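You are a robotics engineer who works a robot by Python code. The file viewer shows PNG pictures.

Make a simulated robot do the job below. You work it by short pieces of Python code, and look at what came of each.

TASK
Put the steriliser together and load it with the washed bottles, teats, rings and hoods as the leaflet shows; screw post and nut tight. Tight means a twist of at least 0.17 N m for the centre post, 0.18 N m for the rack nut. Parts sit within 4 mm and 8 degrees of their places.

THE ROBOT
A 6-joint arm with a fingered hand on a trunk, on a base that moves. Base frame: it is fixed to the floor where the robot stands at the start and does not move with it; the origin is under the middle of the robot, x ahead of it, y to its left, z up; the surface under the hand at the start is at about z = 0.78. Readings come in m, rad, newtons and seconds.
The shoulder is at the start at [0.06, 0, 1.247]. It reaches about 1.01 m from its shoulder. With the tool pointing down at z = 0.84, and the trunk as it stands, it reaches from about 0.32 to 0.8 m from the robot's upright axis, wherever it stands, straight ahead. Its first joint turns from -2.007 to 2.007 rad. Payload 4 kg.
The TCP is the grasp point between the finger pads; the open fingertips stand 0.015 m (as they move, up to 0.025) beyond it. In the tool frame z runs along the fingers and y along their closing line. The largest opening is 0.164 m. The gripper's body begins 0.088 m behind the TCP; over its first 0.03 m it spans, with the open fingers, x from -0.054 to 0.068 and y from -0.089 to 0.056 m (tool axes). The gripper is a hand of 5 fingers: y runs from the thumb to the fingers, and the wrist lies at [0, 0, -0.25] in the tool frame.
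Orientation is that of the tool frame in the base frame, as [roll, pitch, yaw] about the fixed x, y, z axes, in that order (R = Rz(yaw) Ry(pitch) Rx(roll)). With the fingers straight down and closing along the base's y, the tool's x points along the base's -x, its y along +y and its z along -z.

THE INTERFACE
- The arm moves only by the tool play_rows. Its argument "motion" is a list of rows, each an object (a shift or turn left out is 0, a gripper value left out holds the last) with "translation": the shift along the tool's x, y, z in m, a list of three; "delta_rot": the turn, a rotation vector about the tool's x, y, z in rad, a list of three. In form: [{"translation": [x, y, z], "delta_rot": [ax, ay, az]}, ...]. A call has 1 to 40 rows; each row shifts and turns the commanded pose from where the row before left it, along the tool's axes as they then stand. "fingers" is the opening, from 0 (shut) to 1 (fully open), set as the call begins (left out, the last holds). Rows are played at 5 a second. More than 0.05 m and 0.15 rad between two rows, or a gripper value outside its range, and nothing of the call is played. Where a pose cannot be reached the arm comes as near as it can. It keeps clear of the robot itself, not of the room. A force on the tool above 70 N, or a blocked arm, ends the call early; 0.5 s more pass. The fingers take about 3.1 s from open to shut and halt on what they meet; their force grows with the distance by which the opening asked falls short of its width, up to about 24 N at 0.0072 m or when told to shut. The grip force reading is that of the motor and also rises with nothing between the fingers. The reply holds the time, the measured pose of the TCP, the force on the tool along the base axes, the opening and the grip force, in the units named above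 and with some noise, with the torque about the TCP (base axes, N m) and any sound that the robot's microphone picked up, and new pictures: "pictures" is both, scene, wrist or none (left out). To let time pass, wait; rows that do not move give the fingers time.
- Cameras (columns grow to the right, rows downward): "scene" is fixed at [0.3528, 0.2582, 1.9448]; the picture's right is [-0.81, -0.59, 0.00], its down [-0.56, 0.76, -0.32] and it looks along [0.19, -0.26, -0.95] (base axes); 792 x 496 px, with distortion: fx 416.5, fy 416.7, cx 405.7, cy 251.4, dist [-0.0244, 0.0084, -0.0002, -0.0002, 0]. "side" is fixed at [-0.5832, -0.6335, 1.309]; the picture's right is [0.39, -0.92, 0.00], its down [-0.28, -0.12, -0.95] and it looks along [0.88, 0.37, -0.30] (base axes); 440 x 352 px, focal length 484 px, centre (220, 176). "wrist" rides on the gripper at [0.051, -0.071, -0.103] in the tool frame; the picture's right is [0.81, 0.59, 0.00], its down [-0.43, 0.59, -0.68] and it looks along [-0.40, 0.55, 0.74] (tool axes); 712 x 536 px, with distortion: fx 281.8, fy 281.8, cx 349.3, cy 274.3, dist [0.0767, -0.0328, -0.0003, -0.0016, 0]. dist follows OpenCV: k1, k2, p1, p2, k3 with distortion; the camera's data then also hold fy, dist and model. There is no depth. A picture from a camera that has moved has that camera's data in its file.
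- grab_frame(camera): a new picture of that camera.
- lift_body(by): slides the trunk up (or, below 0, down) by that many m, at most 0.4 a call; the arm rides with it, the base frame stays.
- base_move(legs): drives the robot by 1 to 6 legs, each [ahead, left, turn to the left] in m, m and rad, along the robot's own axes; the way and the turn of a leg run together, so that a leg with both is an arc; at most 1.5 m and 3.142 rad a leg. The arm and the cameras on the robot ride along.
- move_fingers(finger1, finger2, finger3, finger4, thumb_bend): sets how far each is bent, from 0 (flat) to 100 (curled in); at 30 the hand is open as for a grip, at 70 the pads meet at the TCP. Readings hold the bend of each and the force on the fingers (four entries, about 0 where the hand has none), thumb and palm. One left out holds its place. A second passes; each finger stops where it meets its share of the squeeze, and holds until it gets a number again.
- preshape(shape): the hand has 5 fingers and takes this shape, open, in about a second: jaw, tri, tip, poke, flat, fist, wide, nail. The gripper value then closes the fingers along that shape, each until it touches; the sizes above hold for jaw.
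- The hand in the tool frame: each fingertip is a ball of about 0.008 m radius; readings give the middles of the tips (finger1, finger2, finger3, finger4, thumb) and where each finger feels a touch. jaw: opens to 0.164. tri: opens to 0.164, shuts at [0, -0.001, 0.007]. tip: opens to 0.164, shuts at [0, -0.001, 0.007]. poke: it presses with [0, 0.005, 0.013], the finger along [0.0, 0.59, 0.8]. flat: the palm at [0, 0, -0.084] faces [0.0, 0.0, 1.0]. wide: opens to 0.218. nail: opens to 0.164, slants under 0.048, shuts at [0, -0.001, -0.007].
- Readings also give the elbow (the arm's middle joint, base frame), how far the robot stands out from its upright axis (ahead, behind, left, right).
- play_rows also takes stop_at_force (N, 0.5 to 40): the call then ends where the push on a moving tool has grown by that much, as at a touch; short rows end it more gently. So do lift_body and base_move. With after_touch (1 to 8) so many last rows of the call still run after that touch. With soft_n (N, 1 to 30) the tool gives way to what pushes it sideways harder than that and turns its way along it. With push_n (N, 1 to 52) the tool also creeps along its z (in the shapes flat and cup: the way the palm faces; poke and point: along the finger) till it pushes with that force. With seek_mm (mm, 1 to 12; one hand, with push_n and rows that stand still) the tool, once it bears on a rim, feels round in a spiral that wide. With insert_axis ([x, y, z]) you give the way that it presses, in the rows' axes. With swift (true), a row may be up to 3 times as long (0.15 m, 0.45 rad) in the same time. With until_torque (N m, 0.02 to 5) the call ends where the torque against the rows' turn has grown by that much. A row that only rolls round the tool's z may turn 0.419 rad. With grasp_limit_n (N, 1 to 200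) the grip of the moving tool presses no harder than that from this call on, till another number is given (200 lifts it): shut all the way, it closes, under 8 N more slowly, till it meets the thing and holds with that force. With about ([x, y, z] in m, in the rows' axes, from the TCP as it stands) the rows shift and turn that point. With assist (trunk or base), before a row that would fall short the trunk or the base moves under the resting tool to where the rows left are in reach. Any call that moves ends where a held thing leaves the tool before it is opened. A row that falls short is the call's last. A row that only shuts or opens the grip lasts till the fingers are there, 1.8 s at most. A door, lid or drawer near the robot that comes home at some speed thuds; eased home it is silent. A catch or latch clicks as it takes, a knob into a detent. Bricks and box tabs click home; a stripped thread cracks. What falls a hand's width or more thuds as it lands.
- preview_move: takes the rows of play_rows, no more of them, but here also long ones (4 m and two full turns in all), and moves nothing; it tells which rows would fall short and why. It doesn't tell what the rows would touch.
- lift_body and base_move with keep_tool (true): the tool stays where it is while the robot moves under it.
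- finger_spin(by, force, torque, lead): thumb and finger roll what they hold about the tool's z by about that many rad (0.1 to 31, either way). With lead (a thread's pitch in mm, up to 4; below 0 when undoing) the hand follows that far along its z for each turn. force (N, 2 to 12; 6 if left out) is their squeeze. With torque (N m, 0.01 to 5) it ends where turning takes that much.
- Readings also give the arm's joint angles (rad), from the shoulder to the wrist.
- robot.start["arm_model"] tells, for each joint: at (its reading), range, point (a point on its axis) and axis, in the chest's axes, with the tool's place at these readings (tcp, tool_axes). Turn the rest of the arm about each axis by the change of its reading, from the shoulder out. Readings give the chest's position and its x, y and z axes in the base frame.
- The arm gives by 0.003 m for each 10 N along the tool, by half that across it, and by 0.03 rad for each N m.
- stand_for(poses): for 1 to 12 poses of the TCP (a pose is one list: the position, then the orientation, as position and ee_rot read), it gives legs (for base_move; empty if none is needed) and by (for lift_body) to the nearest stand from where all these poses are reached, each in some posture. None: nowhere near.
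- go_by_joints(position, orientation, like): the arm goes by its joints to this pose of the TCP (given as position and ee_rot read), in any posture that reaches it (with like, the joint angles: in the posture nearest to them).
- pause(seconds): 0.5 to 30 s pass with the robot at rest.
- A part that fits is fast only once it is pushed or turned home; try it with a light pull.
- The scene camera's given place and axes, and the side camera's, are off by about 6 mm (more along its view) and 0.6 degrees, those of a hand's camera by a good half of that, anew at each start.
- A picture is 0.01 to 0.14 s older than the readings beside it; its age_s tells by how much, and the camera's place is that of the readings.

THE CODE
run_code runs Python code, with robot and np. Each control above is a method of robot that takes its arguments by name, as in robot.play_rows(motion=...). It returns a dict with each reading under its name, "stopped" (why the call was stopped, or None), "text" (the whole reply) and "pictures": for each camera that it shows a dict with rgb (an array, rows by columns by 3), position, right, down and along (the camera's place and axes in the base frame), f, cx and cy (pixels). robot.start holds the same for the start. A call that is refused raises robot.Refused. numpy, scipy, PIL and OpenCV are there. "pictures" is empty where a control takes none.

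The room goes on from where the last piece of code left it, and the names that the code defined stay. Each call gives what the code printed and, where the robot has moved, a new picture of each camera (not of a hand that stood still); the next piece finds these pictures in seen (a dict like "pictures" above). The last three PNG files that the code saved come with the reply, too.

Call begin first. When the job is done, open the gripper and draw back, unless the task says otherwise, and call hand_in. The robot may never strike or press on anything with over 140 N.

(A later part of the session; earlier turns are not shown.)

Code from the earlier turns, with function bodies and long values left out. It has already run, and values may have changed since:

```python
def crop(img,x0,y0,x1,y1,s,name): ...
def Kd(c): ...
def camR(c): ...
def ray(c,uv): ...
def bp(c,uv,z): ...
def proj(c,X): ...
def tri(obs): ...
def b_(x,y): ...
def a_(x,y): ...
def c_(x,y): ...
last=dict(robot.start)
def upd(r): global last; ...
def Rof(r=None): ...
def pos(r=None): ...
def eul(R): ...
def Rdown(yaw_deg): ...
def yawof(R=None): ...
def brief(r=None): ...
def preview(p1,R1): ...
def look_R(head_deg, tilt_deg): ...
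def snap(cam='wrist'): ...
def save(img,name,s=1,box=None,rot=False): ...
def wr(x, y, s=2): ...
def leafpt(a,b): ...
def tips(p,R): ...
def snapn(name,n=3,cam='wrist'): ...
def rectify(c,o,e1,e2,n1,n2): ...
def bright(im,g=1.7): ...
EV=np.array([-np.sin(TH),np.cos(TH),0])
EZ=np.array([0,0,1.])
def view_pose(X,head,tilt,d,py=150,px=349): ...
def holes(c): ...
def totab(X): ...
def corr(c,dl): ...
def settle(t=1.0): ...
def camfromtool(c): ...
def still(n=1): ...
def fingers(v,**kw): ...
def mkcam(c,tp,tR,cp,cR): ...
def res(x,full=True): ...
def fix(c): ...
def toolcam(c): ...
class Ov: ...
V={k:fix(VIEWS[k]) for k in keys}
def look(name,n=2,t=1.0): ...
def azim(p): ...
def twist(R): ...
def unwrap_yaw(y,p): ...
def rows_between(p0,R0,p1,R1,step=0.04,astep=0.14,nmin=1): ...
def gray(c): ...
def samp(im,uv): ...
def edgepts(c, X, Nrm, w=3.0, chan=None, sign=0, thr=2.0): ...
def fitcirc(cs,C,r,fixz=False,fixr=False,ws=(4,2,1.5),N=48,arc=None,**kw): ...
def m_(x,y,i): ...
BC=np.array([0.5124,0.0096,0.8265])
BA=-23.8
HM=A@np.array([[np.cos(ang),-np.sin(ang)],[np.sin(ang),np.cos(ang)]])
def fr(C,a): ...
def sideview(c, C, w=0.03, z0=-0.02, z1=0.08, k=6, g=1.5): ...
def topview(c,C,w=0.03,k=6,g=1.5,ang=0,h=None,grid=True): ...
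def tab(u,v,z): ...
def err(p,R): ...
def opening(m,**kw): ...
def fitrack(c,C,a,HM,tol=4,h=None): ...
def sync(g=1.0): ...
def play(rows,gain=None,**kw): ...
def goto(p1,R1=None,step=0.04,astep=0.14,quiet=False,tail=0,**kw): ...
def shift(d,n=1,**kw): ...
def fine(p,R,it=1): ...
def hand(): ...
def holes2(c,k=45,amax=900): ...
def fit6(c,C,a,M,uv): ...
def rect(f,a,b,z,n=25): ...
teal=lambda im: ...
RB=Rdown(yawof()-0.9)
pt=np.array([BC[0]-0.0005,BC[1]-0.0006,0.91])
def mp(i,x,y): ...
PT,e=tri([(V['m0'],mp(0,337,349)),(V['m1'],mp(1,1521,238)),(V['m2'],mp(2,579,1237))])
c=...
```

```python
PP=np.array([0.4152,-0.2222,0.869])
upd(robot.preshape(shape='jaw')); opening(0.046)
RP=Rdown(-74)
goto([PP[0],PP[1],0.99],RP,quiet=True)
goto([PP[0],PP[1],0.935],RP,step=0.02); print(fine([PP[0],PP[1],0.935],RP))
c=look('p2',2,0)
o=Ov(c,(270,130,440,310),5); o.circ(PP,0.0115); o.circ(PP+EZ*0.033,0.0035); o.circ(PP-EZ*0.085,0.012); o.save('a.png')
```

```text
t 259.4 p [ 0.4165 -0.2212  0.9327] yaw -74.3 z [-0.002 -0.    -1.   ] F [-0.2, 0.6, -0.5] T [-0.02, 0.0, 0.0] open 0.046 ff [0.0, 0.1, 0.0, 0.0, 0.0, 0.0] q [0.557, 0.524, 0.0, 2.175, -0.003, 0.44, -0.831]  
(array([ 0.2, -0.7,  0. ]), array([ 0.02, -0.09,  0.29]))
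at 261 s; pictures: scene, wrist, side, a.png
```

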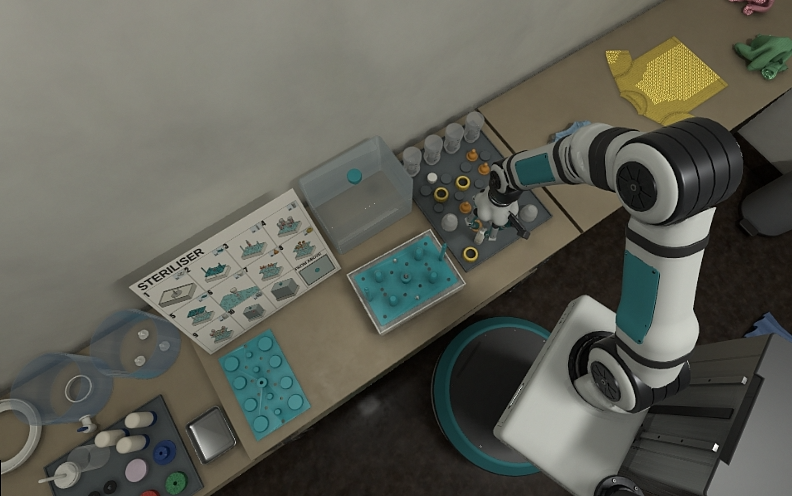

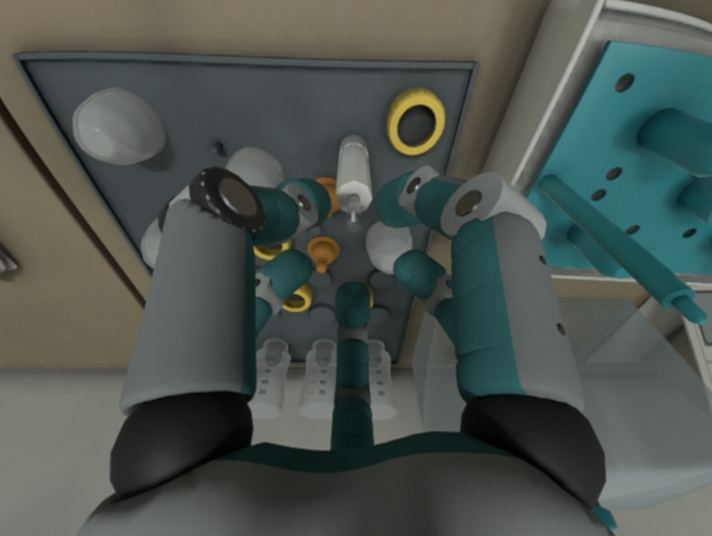

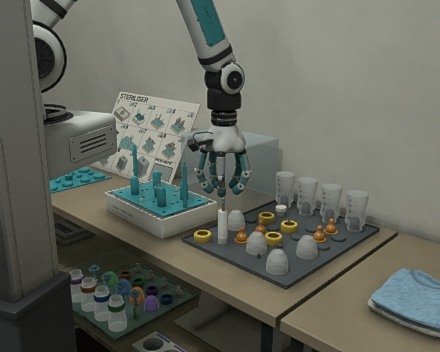

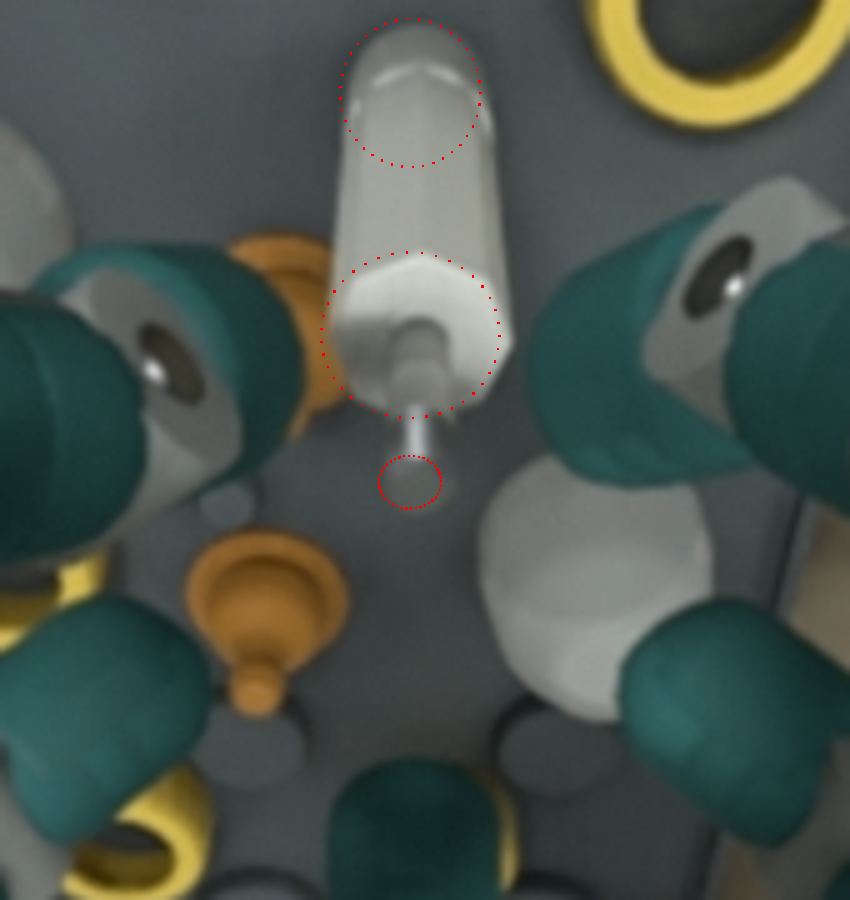

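```python
PP=PP+EV*0.0007
goto([PP[0],PP[1],0.850],RP,step=0.01,stop_at_force=4)
c=look('p3',1)
fingers(0.0,grasp_limit_n=4); settle(); hand()
fingers(0.0,grasp_limit_n=15); settle(); hand(); print(last.get('touch'))
shift([0,0,0.03],8,stop_at_force=8); settle(); hand(); brief()
c=look('p4',2,0)
tc=toolcam(c)
save(np.hstack([bright(V[k]['rgb'][150:400,280:430],1.8) for k in('p3','p4')]),'a.png',4)
```

```text
t 265.0 p [ 0.4158 -0.2235  0.8498] yaw -73.8 z [-0.001 -0.001 -1.   ] F [-0.5, 0.2, 0.7] T [0.01, 0.01, 0.06] open 0.046 ff [0.0, 0.0, 0.0, 0.1, 0.0, 0.0] q [0.56, 0.749, 0.0, 2.112, -0.007, 0.281, -0.838]  
open 0.018 grip 3.9 ff [4.2, 3.3, 4.3, 3.7, 3.9, 0.0] r [18.1 19.  18.3 17.2 16.6] z [6.7 5.8 6.9 7.1 6.7] F [-0.09, 0.07, 0.1] T [0.0, 0.04, 0.01]
open 0.0182 grip 15.5 ff [13.7, 12.7, 14.1, 12.4, 13.4, 0.0] r [17.1 18.1 17.6 15.8 14.4] z [6.3 6.5 6.  6.2 6.3] F [-0.02, 0.11, 0.16] T [0.02, 0.0, 0.04]
[[0.0122, -0.0031, 0.0063], [0.0081, 0.0108, 0.0062], [-0.0073, 0.011, 0.0054], [-0.0118, -0.0035, 0.0055], [0.001, -0.0101, 0.0057]]
open 0.0185 grip 14.9 ff [13.6, 13.7, 15.2, 12.5, 12.9, 0.0] r [17.1 18.1 17.6 15.6 14.4] z [6.3 6.5 6.  6.  6.3] F [-0.1, -0.05, -0.43] T [-0.02, -0.02, -0.01]
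t 273.3 p [ 0.4167 -0.2237  0.8805] yaw -73.8 z [-0.001 -0.001 -1.   ] F [0.8, 0.0, -1.0] T [-0.02, -0.02, -0.01] open 0.0185 ff [13.6, 13.7, 15.2, 12.5, 12.9, 0.0] q [0.56, 0.667, 0.0, 2.138, -0.005, 0.335, -0.84]
at 273 s; pictures: scene, wrist, side, a.png
```

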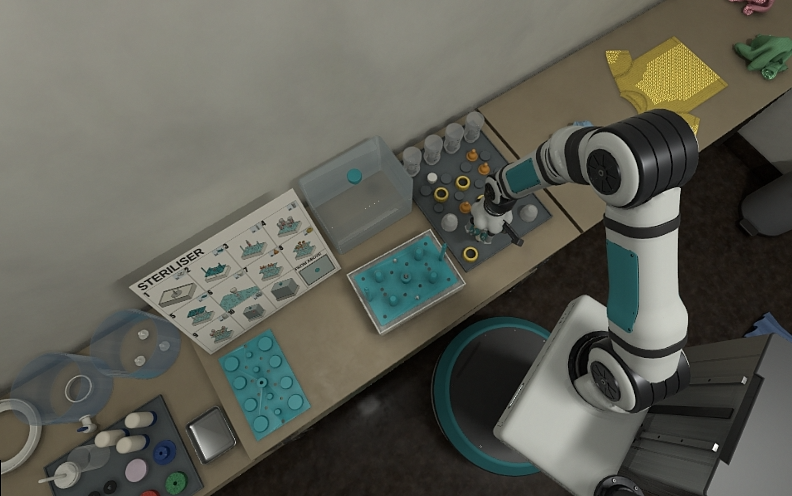

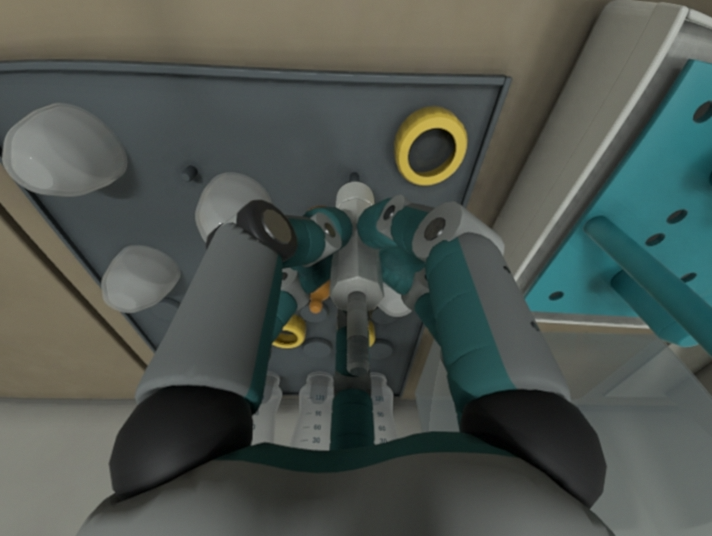

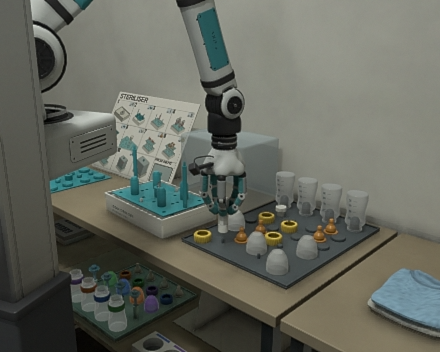

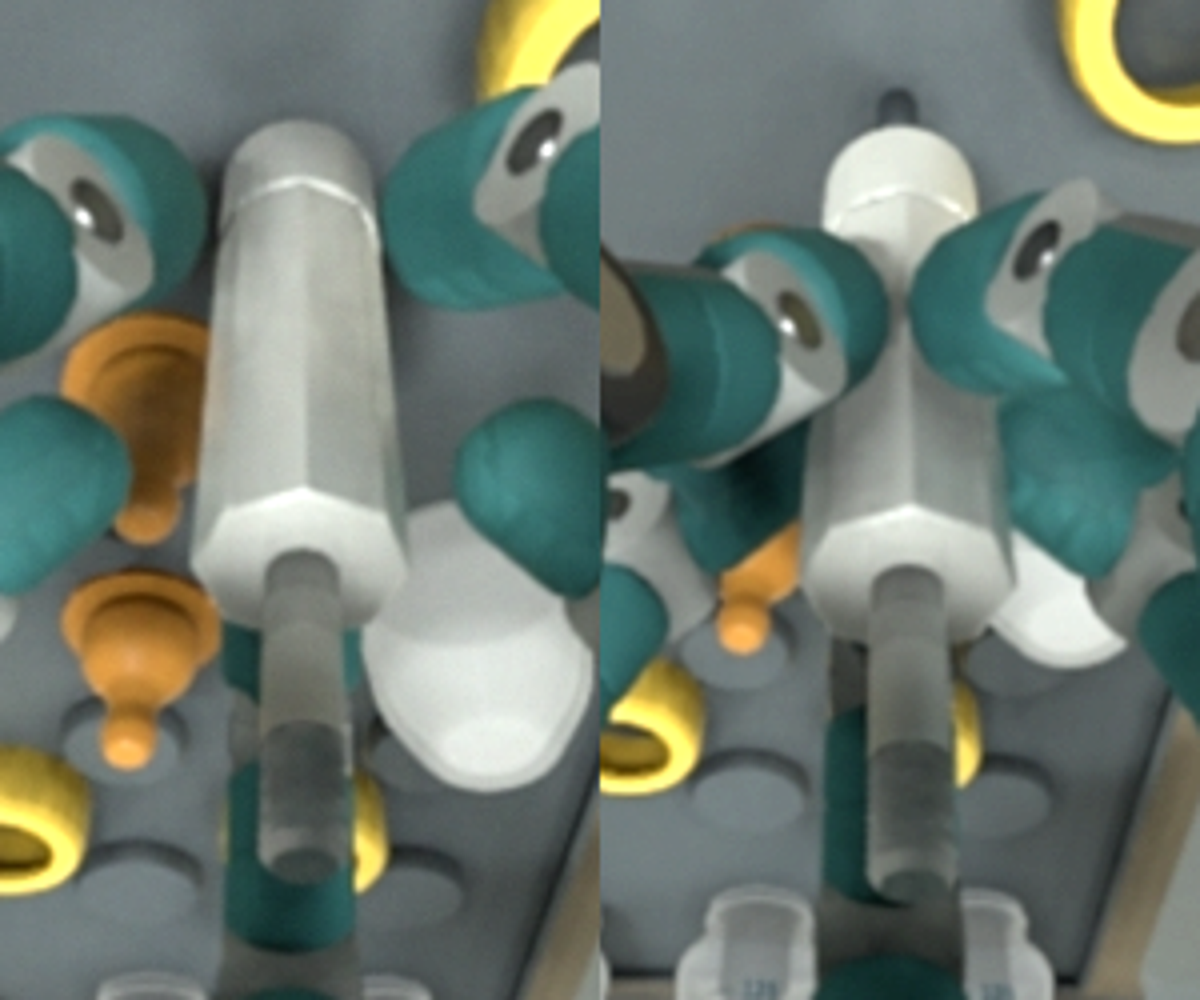

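```python
c=V['p4']
x,e,n=fitcirc([c],pos()-EZ*0.066,0.012,fixz=True,arc=(-1,-0.1),sign=-1,N=72); print(x,e,n,(x[:3]-pos())*1000)
FOOT=c['tR'].T@(x[:3]-c['tp']); print('foot in tool',FOOT*1000)
c3=V['p3']; x3,e,n=fitcirc([c3],c3['tp']-EZ*0.066,0.012,fixz=True,arc=(-1,-0.1),sign=-1,N=72); print(x3,e,n,c3['tR'].T@(x3[:3]-c3['tp'])*1000)
ST=np.array([0.512,0.0105,0.879])
goto([PP[0],PP[1],1.06],RP,step=0.03,quiet=True)
goto([ST[0],ST[1],1.06],RP,step=0.03,quiet=True)
goto([ST[0],ST[1],0.975],RP,step=0.02,quiet=True); print(fine([ST[0],ST[1],0.975],RP))
c=look('p5',2,0); print(fitrack(c,BC+EZ*0.012,BA+90,HM,h=holes2(c,31,400)))
o=Ov(c,(290,120,420,250),6); o.circ(ST,0.0035); o.circ(ST-EZ*0.012,0.0135); o.circ(c['tp']+c['tR']@FOOT,0.012,'yellow'); o.save('a.png')
```

```text
[ 0.4187 -0.2231  0.8145  0.012 ] 0.04 34 [  1.9677   0.5996 -66.    ]
foot in tool [ 0.0919  2.162  65.9966]
[ 0.4167 -0.2229  0.7839  0.0119] 0.08 34 [ 0.296   1.0984 65.9981]
(array([-0.4,  0.5,  0.6]), array([-0.01,  0.03,  0.17]))
(array([0.5124, 0.009 , 0.8378]), np.float64(66.48962355254882), 11, 0.13)
at 281 s; pictures: scene, wrist, side, a.png
```

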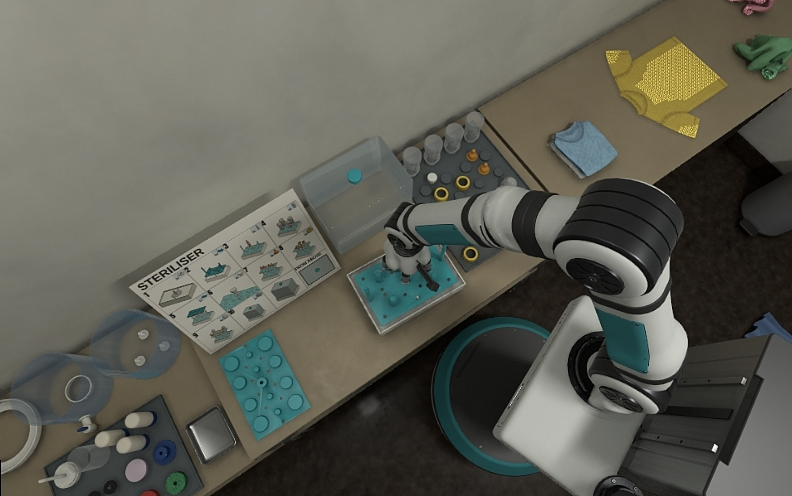

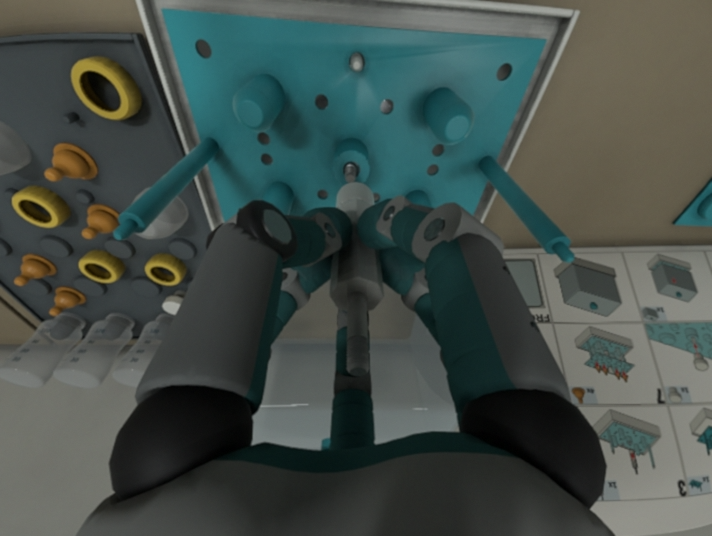

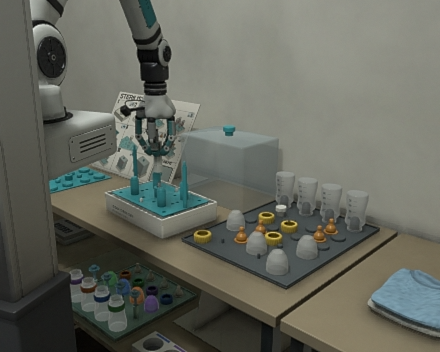

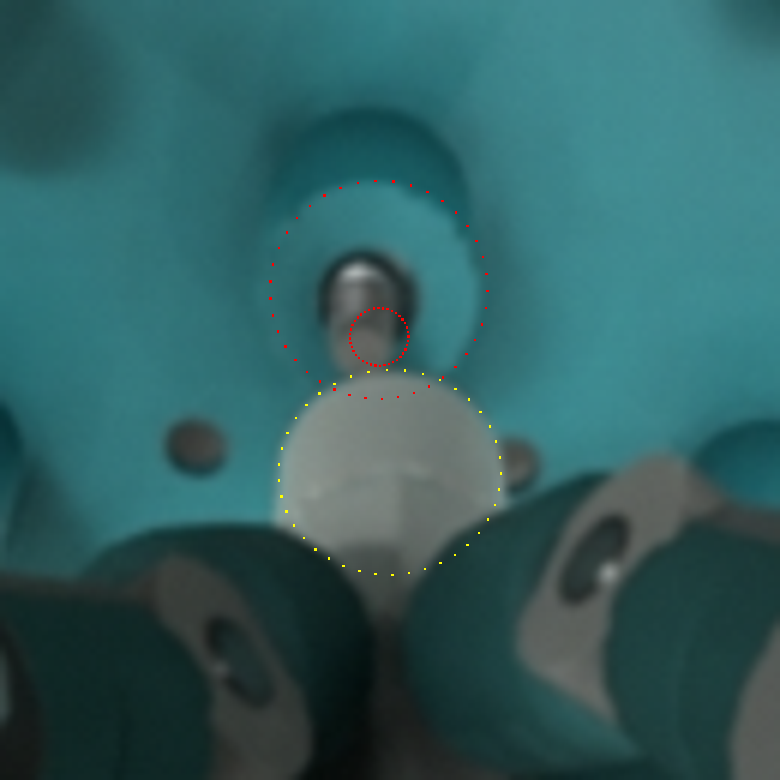

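```python
top=bp(c,(357,294.5),c['tp'][2]+0.019); print('top in tool',c['tR'].T@(top-c['tp'])*1000)
st=bp(c,o.uv(361,343),0.879); ft=c['tp']+c['tR']@FOOT; print(st,ft,fitcirc([c],[0.5124,0.009,0.867],0.0063,fixz=True,sign=1))
d=st-ft; d[2]=0; print(d*1000)
shift(d+EZ*(-0.022),4)
c=look('p6',2); C,a,n,e=fitrack(c,BC+EZ*0.012,BA+90,HM,h=holes2(c,31,400)); ft=c['tp']+c['tR']@FOOT
print(C,a,n,e,ft,(ft-C)*1000)
o=Ov(c,(290,130,420,260),6); o.circ([ft[0],ft[1],0.867],0.0135); o.circ([ft[0],ft[1],0.867],0.004); o.circ(ft,0.012,'yellow'); o.save('a.png')
```

```text
top in tool [  0.9789   1.6054 -18.9991]
[0.5119 0.0082 0.879 ] [0.5145 0.0107 0.9084] (array([0.5124, 0.0086, 0.867 , 0.0064]), 0.21, 35)
[-2.5875 -2.4717  0.    ]
[0.5121 0.0105 0.8386] 66.5131124914227 9 0.17 [0.512  0.0097 0.8869] [-0.1093 -0.821  48.2988]
at 283 s; pictures: scene, wrist, side, a.png
```

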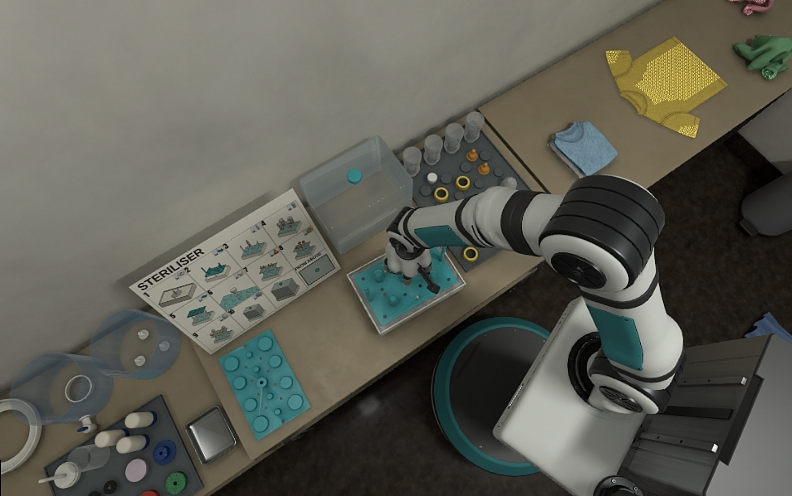

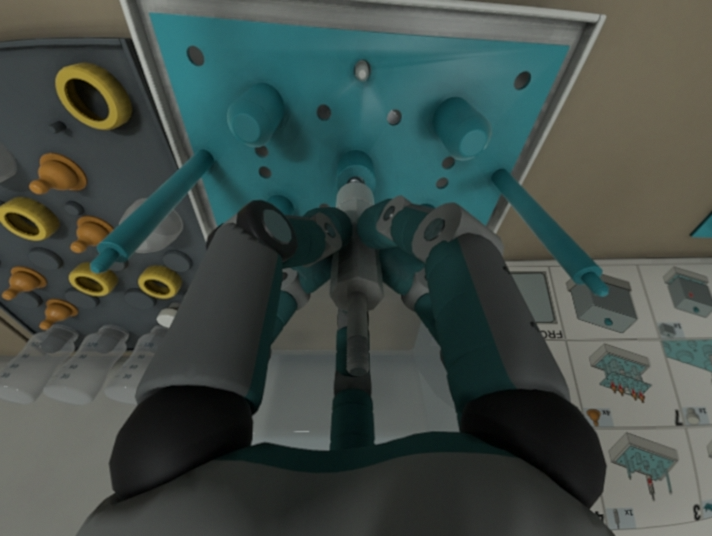

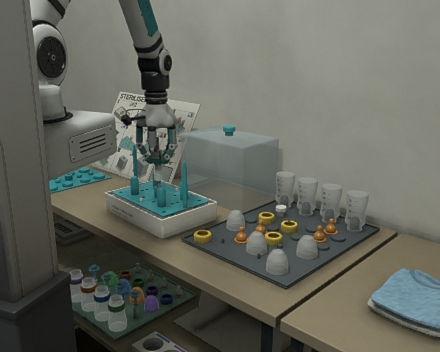

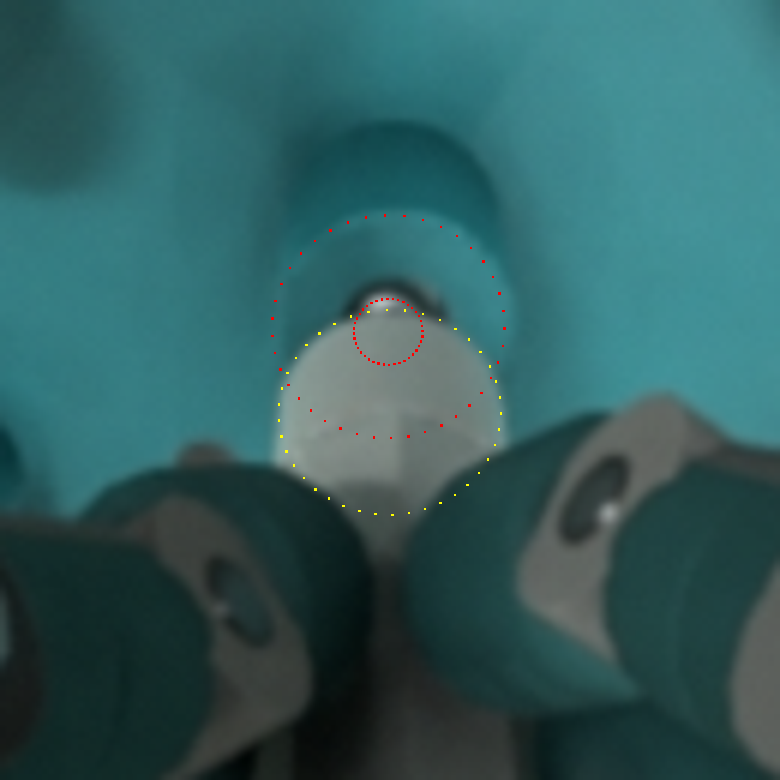

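```python
shift([0,0,-0.022],22,stop_at_force=3); brief(); settle(); hand(); print('foot z',(pos()+Rof()@FOOT))
c=look('p7',2,0)
o=Ov(c,(290,130,420,260),6); ft=c['tp']+c['tR']@FOOT; o.circ(ft,0.012,'yellow'); o.circ([ft[0],ft[1],0.867],0.0135); o.save('a.png')
```

```text
t 287.4 p [0.5093 0.0081 0.9351] yaw -74.2 z [ 0.001 -0.001 -1.   ] F [1.4, -1.3, 0.2] T [-0.01, -0.05, 0.0] open 0.0179 ff [13.7, 15.0, 16.5, 12.2, 11.5, 0.0] q [-0.017, 0.565, 0.0, 2.082, 0.0, 0.489, -0.258] STOP: stopped in row 19: the force on the tool changed by as much as was asked; the commanded pose now lies on the row's line, as far along as the tool got
open 0.0179 grip 14.9 ff [13.6, 15.0, 16.5, 12.1, 11.5, 0.0] r [16.6 18.1 18.1 15.5 14.4] z [5.8 6.5 5.  6.  6.3] F [1.09, -0.56, -0.01] T [-0.02, -0.02, -0.04]
foot z [0.5114 0.0087 0.8691]
at 288 s; pictures: scene, wrist, side, a.png
```

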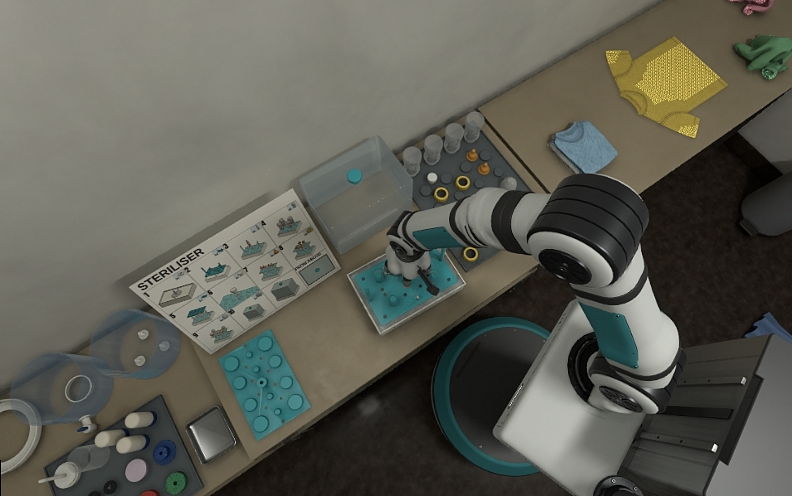

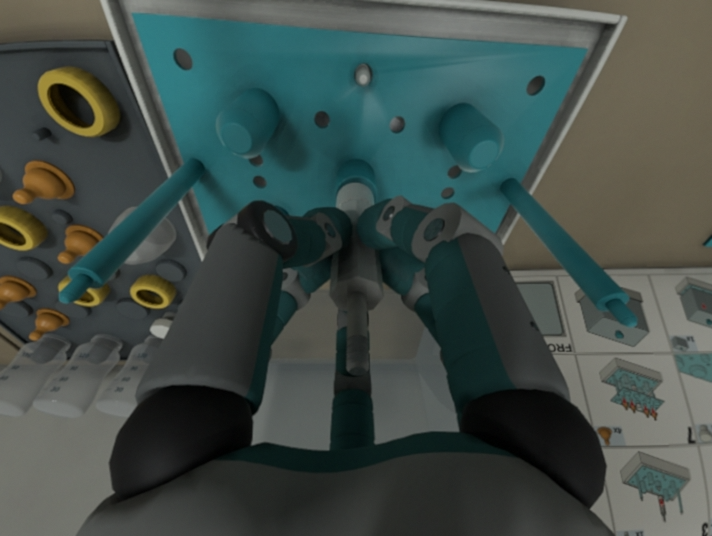

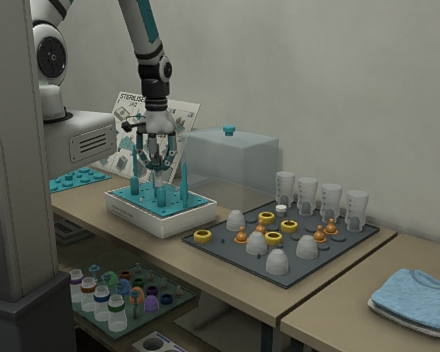

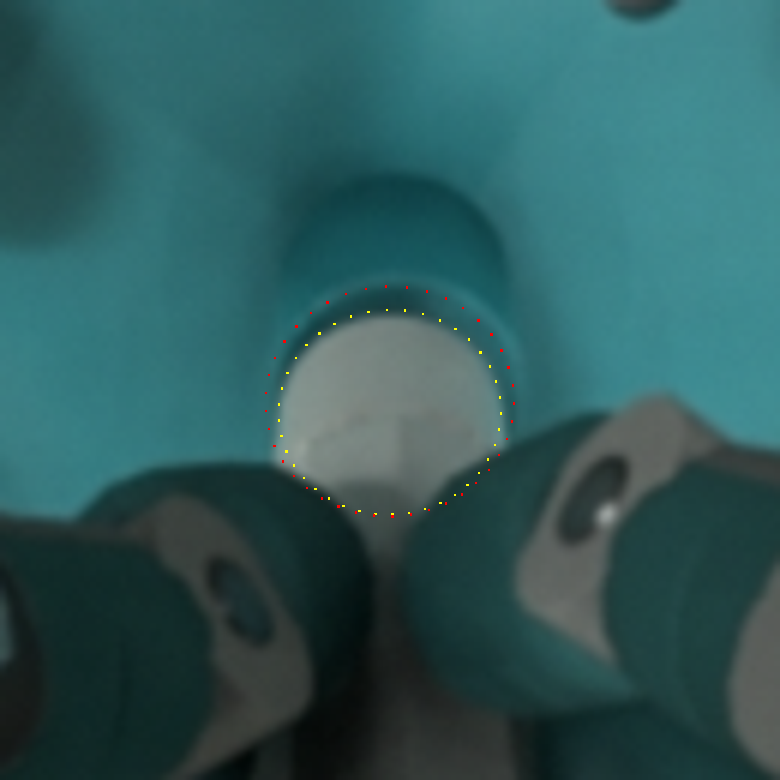

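```python
def turn(ang,step=0.14,**kw):
    n=int(np.ceil(abs(ang)/step)); r=play([{'delta_rot':[0,0,ang/n]}]*n,**kw); return r
r=turn(1.5,push_n=4,until_torque=0.2,about=[0.0004,0.002,0.0]); brief(); print(r['text'][-300:])
r=turn(1.5,push_n=4,until_torque=0.2,about=[0.0004,0.002,0.0]); brief(); settle(); hand()
c=look('p8',2,0)
```

```text
t 291.2 p [0.511  0.0103 0.9357] yaw -159.8 z [ 0.002 -0.003 -1.   ] F [0.2, -1.8, 2.5] T [-0.03, 0.03, 0.02] open 0.0179 ff [14.2, 15.5, 16.6, 12.6, 12.0, 0.0] q [-0.023, 0.569, 0.0, 2.079, 0.0, 0.49, 1.243]  
w a turn about the tool's z of: [1.745, -4.189]
trunk travel left (down, up): [-0.775, 0.215]
robot x, y, heading: [0.0005, -0.0006, -0.001]
stands out: [0.569, 0.308, 0.308, 0.308]
chest position: [0.0021, 0.0008, 1.2477]
chest axes: [[1.0, 0.0, -0.0013], [0.0, 1.0, -0.0008], [0.0013, 0.0008, 1.0]]
t 294.0 p [0.5134 0.0098 0.9339] yaw 114.1 z [ 0.005  0.005 -1.   ] F [-0.7, -2.2, 2.4] T [-0.03, 0.03, 0.06] open 0.0178 ff [14.5, 16.2, 16.5, 12.2, 11.7, 0.1] q [-0.021, 0.572, 0.0, 2.072, 0.005, 0.49, 2.737]  
open 0.018 grip 14.8 ff [14.9, 16.4, 16.9, 12.6, 11.4, 0.0] r [16.  18.1 18.1 15.5 14.4] z [6.4 6.5 5.  6.  6.3] F [-0.55, -1.41, 3.23] T [0.04, 0.0, 0.03]
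at 295 s; pictures: scene, wrist, side
```

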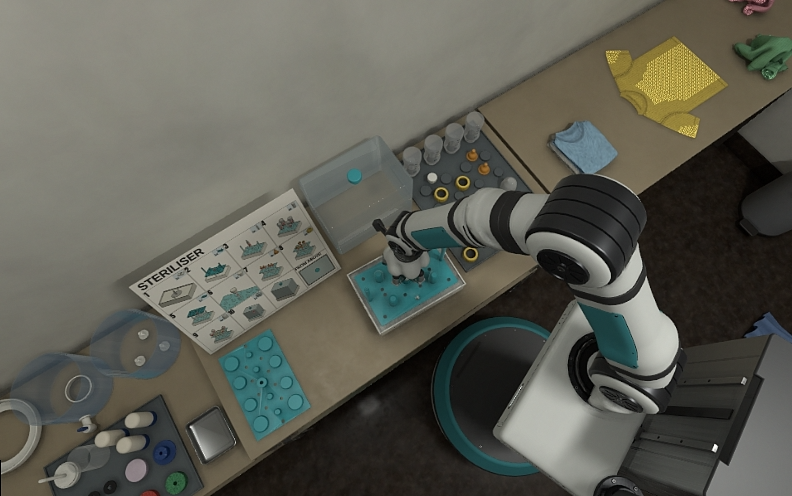

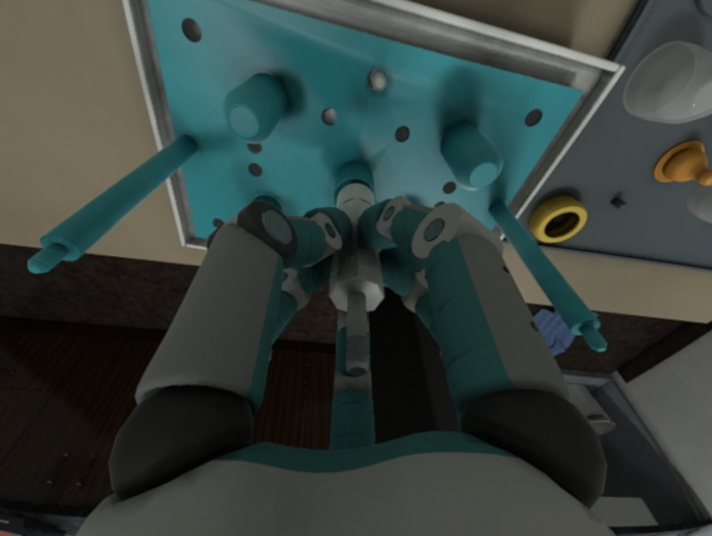

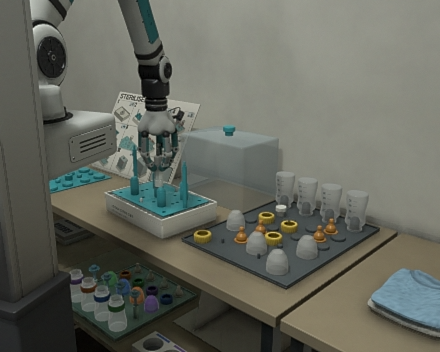

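```python
opening(0.042); settle(0.5); sync(1)
PA=np.array([0.5122,0.0093,0.9335])
goto(PA,Rdown(70),astep=0.14); print(fine(PA,Rdown(70)))
c=look('p9',2,0); C,a,n,e=fitrack(c,BC+EZ*0.012,BA+90,HM,h=holes2(c,31,400)); print(C,a,n,e,pos())
o=Ov(c,(280,150,430,400),4,1.8); p_=pos()
for z,r_ in[(0.867,0.012),(0.952,0.0115),(0.985,0.0035)]: o.circ([p_[0],p_[1],z],r_)
o.save('a.png')
```

```text
t 305.4 p [0.511  0.0093 0.9333] yaw 70.2 z [ 0.     0.002 -1.   ] F [-0.1, 0.4, -0.5] T [0.01, 0.0, 0.05] open 0.0418 ff [0.1, 0.0, 0.0, 0.0, 0.0, 0.0] q [-0.019, 0.572, 0.0, 2.079, 0.002, 0.489, -2.779]  
(array([-0.5, -0.6,  0.9]), array([-0.04,  0.05,  0.12]))
[0.5125 0.0108 0.8375] 66.34621874550666 7 0.05 [0.5127 0.0099 0.9326]
at 307 s; pictures: scene, wrist, side, a.png
```

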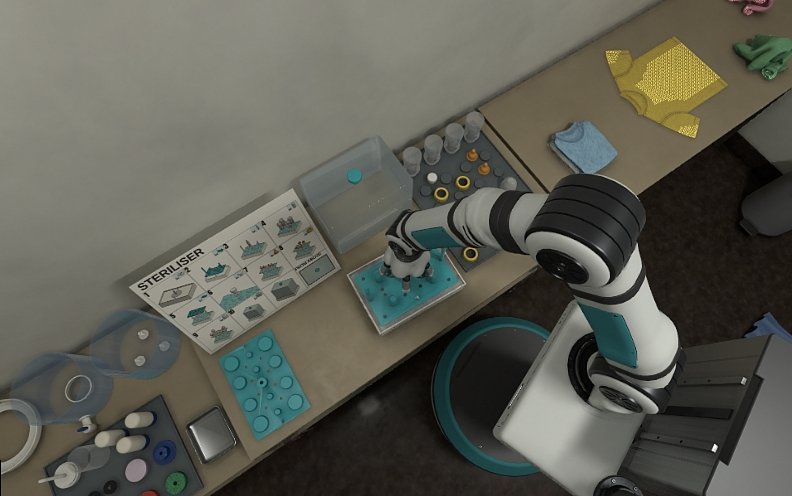

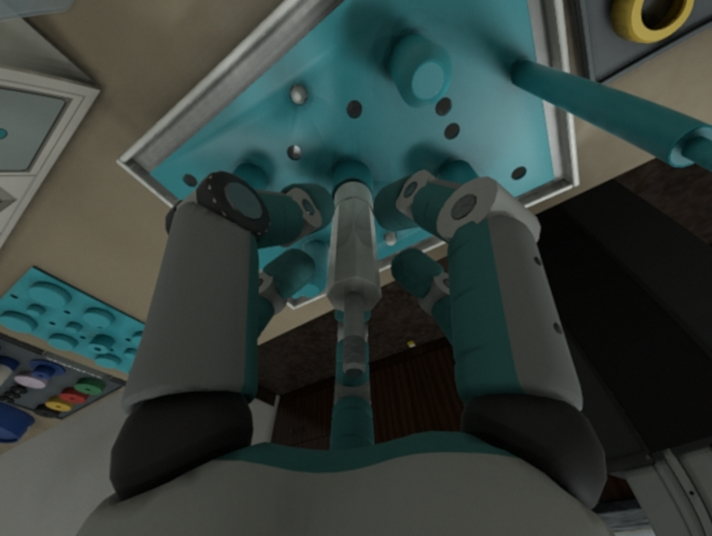

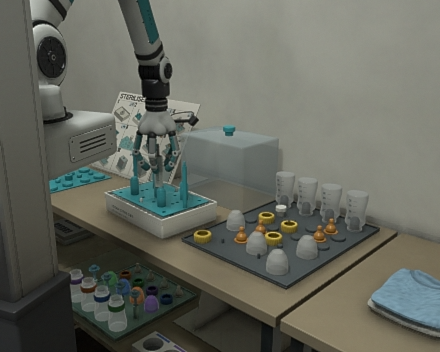

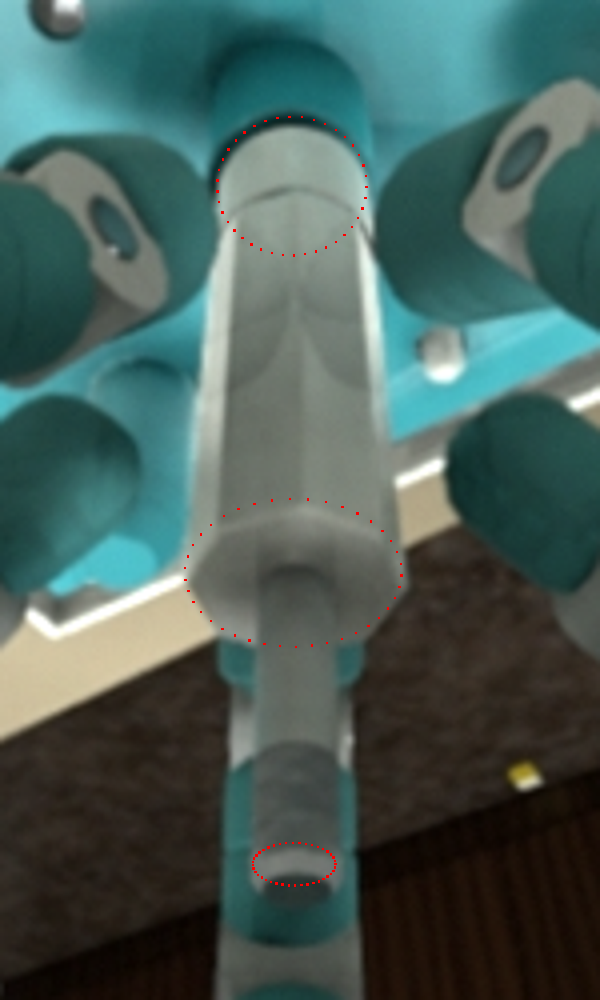

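```python
fingers(0.0,grasp_limit_n=10); settle(); hand()
def tq(n=4):
    T=[];F=[]
    for i in range(n): settle(0.5); T.append(last['wrist_torque']); F.append(last['mean force'])
    return np.mean(T,0).round(3),np.mean(F,0).round(2)
print(tq())
for k in range(4):
    r=turn(1.35,step=0.07,push_n=3,until_torque=0.12); brief()
    if r['stopped']: break
print(r['text'][:400]); print(tq()); hand()
```

```text
open 0.0183 grip 6.8 ff [8.3, 6.9, 6.5, 5.6, 7.5, 0.1] r [17.1 16.8 17.9 18.5 16.6] z [6.3 7.5 6.9 6.3 7.5] F [0.74, -1.13, -0.13] T [-0.04, 0.01, 0.0]
(array([-0.03 ,  0.005, -0.008]), array([ 0.5 , -1.16,  0.01]))
t 315.9 p [0.5122 0.0086 0.9328] yaw -7.2 z [-0.007 -0.004 -1.   ] F [-0.7, -0.7, 2.7] T [0.05, 0.03, 0.01] open 0.0183 ff [11.0, 9.9, 10.4, 8.6, 10.5, 0.0] q [-0.019, 0.579, 0.0, 2.066, -0.003, 0.501, -1.424]  
t 320.4 p [0.5118 0.009  0.9326] yaw -84.8 z [-0.01  -0.001 -1.   ] F [-0.6, -0.6, 2.8] T [0.05, -0.05, -0.02] open 0.0175 ff [10.6, 10.2, 10.5, 8.7, 10.8, 0.0] q [-0.019, 0.581, 0.0, 2.066, 0.0, 0.503, -0.072]  
t 324.9 p [0.5116 0.0099 0.9327] yaw -162.2 z [-0.005 -0.    -1.   ] F [-0.1, -0.5, 3.1] T [0.0, -0.04, 0.0] open 0.0166 ff [10.2, 10.3, 10.4, 7.7, 10.7, 0.0] q [-0.019, 0.581, 0.0, 2.065, 0.003, 0.503, 1.276]  
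t 329.4 p [0.5122 0.0083 0.932 ] yaw 120.2 z [ 0.    -0.003 -1.   ] F [2.5, 1.0, 2.3] T [-0.01, -0.02, 0.02] open 0.0177 ff [11.5, 10.3, 10.0, 8.1, 11.6, 0.1] q [-0.019, 0.578, 0.0, 2.073, -0.003, 0.489, 2.634]  
time: 329.4
position: [0.5122, 0.0083, 0.932]
ee_rot: [3.14, -0.003, -1.044]
wrist_force: [2.5, 1.0, 2.3]
wrist_torque: [-0.01, -0.02, 0.02]
opening: 0.0177
finger_force: 10.0
shape: jaw
bend: [66.0, 66.0, 65.0, 66.0, 66.0]
finger forces: [11.5, 10.3, 10.0, 8.1, 11.6, 0.1]
fingertips: [[0.0162, -0.0055, 0.0063], [0.0099, 0.0138, 0.007], [-0.0101, 0.0136, 0.007], [-0.0172, -0.0052, 0.0057], [0.0003
(array([-0.015, -0.005,  0.028]), array([ 1.16, -0.3 ,  2.77]))
open 0.0181 grip 9.9 ff [10.4, 10.8, 10.1, 7.9, 11.3, 0.0] r [17.1 17.  16.9 18.  17.1] z [6.3 7.  7.  5.7 6. ] F [0.84, -0.31, 2.7] T [-0.02, -0.02, 0.02]
at 331 s; pictures: scene, wrist, side
```

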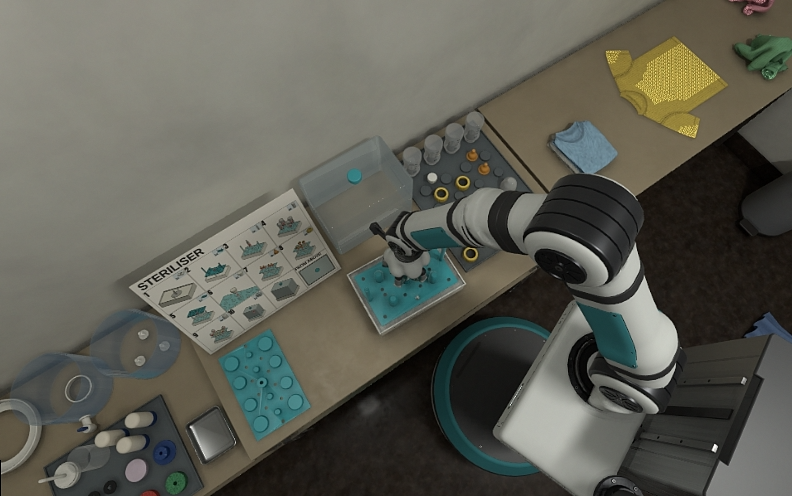

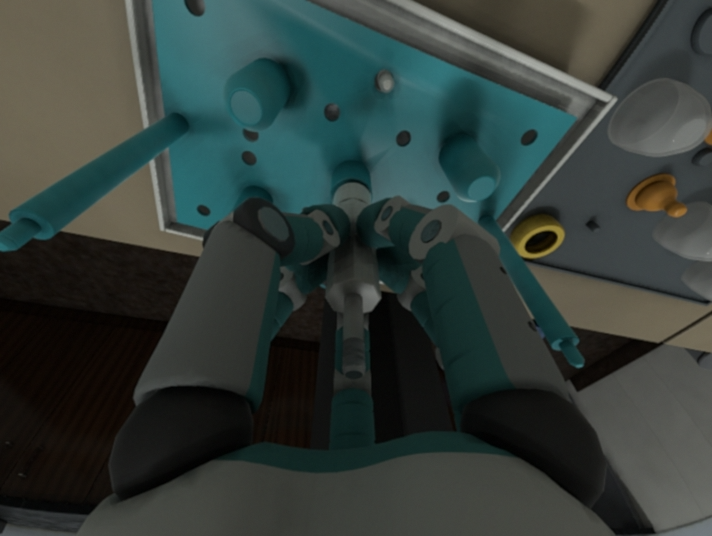

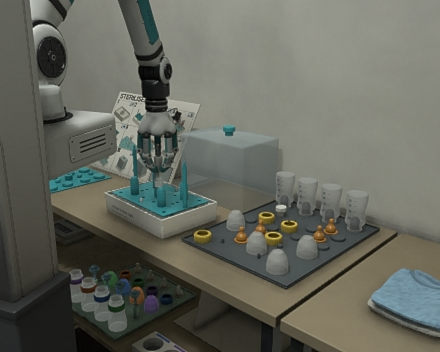

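```python
def stroke(PA,z,grip=10,op=0.042,thr=0.12,y0=70):
    opening(op); settle(0.5); sync(1)
    p=np.array([PA[0],PA[1],z]); goto(p,Rdown(y0),quiet=True); print(fine(p,Rdown(y0)))
    fingers(0.0,grasp_limit_n=grip); settle(1.5); hand()
    for k in range(4):
        r=turn(1.35,step=0.07,push_n=3,until_torque=thr); brief()
        if r['stopped']: break
    print(tq()); hand()
PA=np.array([0.5121,0.0091,0.932])
stroke(PA,0.932)
```

```text
(array([0.5, 0.9, 1.6]), array([ 0.02,  0.21, -0.22]))
open 0.017 grip 7.6 ff [7.9, 7.7, 7.6, 5.9, 8.4, 0.1] r [16.9 17.  16.7 17.4 17.7] z [6.7 7.2 7.4 6.2 6.6] F [-0.3, -1.28, -0.22] T [-0.03, -0.03, -0.04]
t 350.5 p [0.5114 0.0094 0.9307] yaw -7.4 z [-0.002  0.001 -1.   ] F [1.8, 1.6, 4.8] T [0.02, 0.01, 0.01] open 0.0179 ff [10.2, 10.3, 11.4, 8.8, 10.7, 0.0] q [-0.019, 0.581, 0.0, 2.072, 0.002, 0.49, -1.426]  
t 354.9 p [0.5119 0.0091 0.9306] yaw -84.9 z [ 0.003  0.002 -1.   ] F [3.2, 0.4, 3.7] T [0.05, -0.01, 0.01] open 0.0172 ff [11.1, 10.9, 11.2, 8.4, 10.1, 0.0] q [-0.017, 0.579, 0.0, 2.075, 0.009, 0.482, -0.08]  
t 359.4 p [0.5121 0.0083 0.9307] yaw -162.1 z [ 0.003 -0.001 -1.   ] F [3.7, -1.3, 3.0] T [0.04, -0.03, 0.01] open 0.0169 ff [10.8, 11.2, 11.3, 7.0, 10.5, 0.0] q [-0.019, 0.579, 0.0, 2.075, -0.002, 0.48, 1.278]  
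t 363.9 p [0.5118 0.0083 0.9307] yaw 120.3 z [ 0.003  0.    -1.   ] F [1.8, -2.5, 2.3] T [-0.05, -0.06, 0.03] open 0.0181 ff [11.5, 10.2, 10.5, 7.3, 10.2, 0.0] q [-0.017, 0.581, 0.0, 2.075, 0.0, 0.48, 2.632]  
(array([-0.05 , -0.02 ,  0.002]), array([ 1.94, -2.67,  2.78]))
open 0.0186 grip 9.9 ff [12.6, 10.3, 10.3, 7.6, 10.0, 0.0] r [16.9 16.1 16.7 18.3 17.9] z [6.7 6.5 7.4 5.8 6.6] F [2.1, -2.79, 2.41] T [-0.05, -0.02, 0.01]
at 366 s; pictures: scene, wrist, side
```

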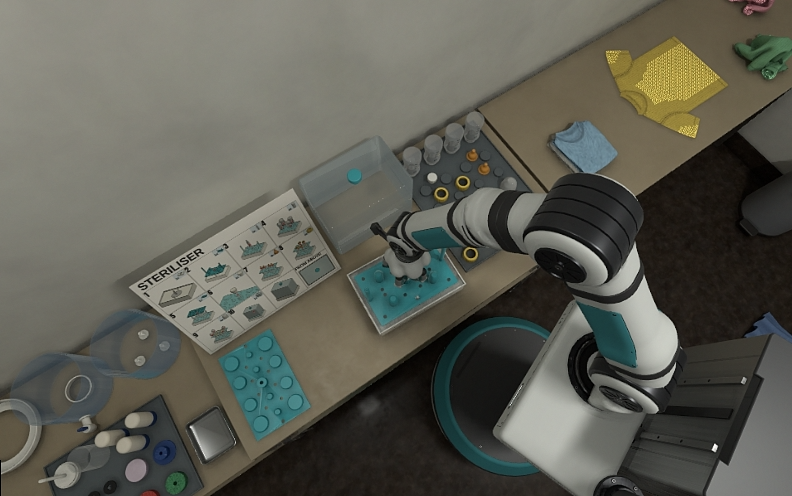

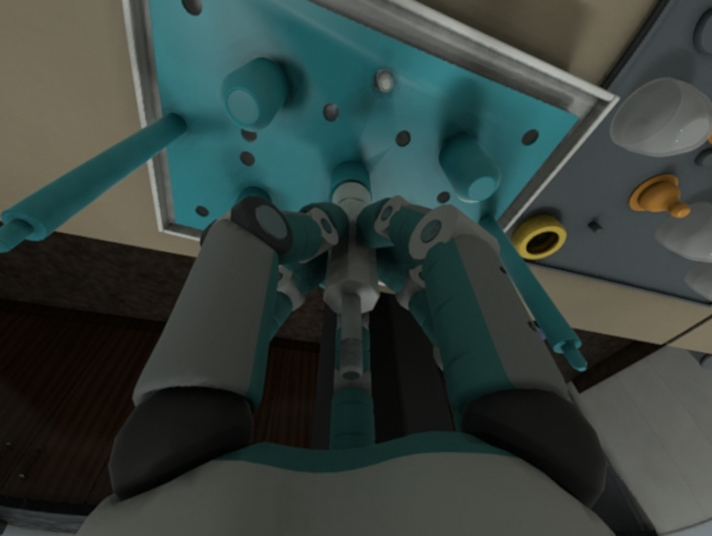

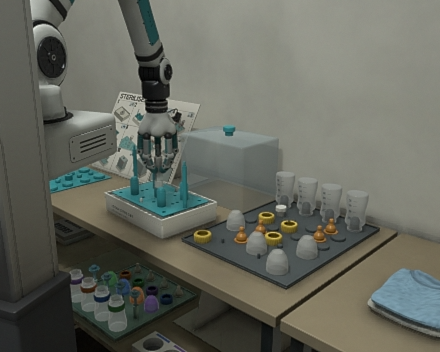

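```python
z0=pos()[2]
shift([0,0,0.004],8,stop_at_force=8); settle(); hand(); print(pos()[2]-z0,last['stopped'])
shift([0,0,z0-pos()[2]],4,stop_at_force=8); settle(); hand()
opening(0.042); settle(0.5); sync(1)
goto([0.5122,0.0093,0.9335],Rdown(70),quiet=True); fine([0.5122,0.0093,0.9335],Rdown(70))
c=look('p10',3,0)
save(np.hstack([bright(V[k]['rgbf'][150:230,315:395],2.0) for k in('p9','p10')]),'a.png',9)
save(np.hstack([bright(V[k]['rgbf'][260:390,315:395],2.0) for k in('p9','p10')]),'b.png',6)
for k in('p9','p10'): print(fitrack(V[k],BC+EZ*0.012,BA+90,HM,h=holes2(V[k],31,400)),V[k]['tp'])
```

```text
open 0.0174 grip 10.0 ff [10.9, 9.8, 10.0, 7.0, 9.6, 0.0] r [16.9 16.1 16.7 18.3 17.9] z [6.7 6.5 7.4 5.8 6.6] F [0.4, -1.38, -0.97] T [-0.01, -0.01, 0.0]
-0.0004999999999999449 None
open 0.017 grip 9.8 ff [10.4, 9.7, 10.2, 7.2, 9.7, 0.0] r [16.9 16.1 16.7 18.3 17.9] z [6.7 6.5 7.4 5.8 6.6] F [-0.67, -0.88, -3.95] T [-0.03, 0.0, 0.02]
(array([0.5125, 0.0108, 0.8375]), np.float64(66.34621874550666), 7, 0.05) [0.5127 0.0099 0.9326]
(array([0.5113, 0.0108, 0.8395]), np.float64(66.30091527784123), 7, 0.13) [0.5126 0.0096 0.9347]
at 383 s; pictures: scene, wrist, side, a.png, b.png
```

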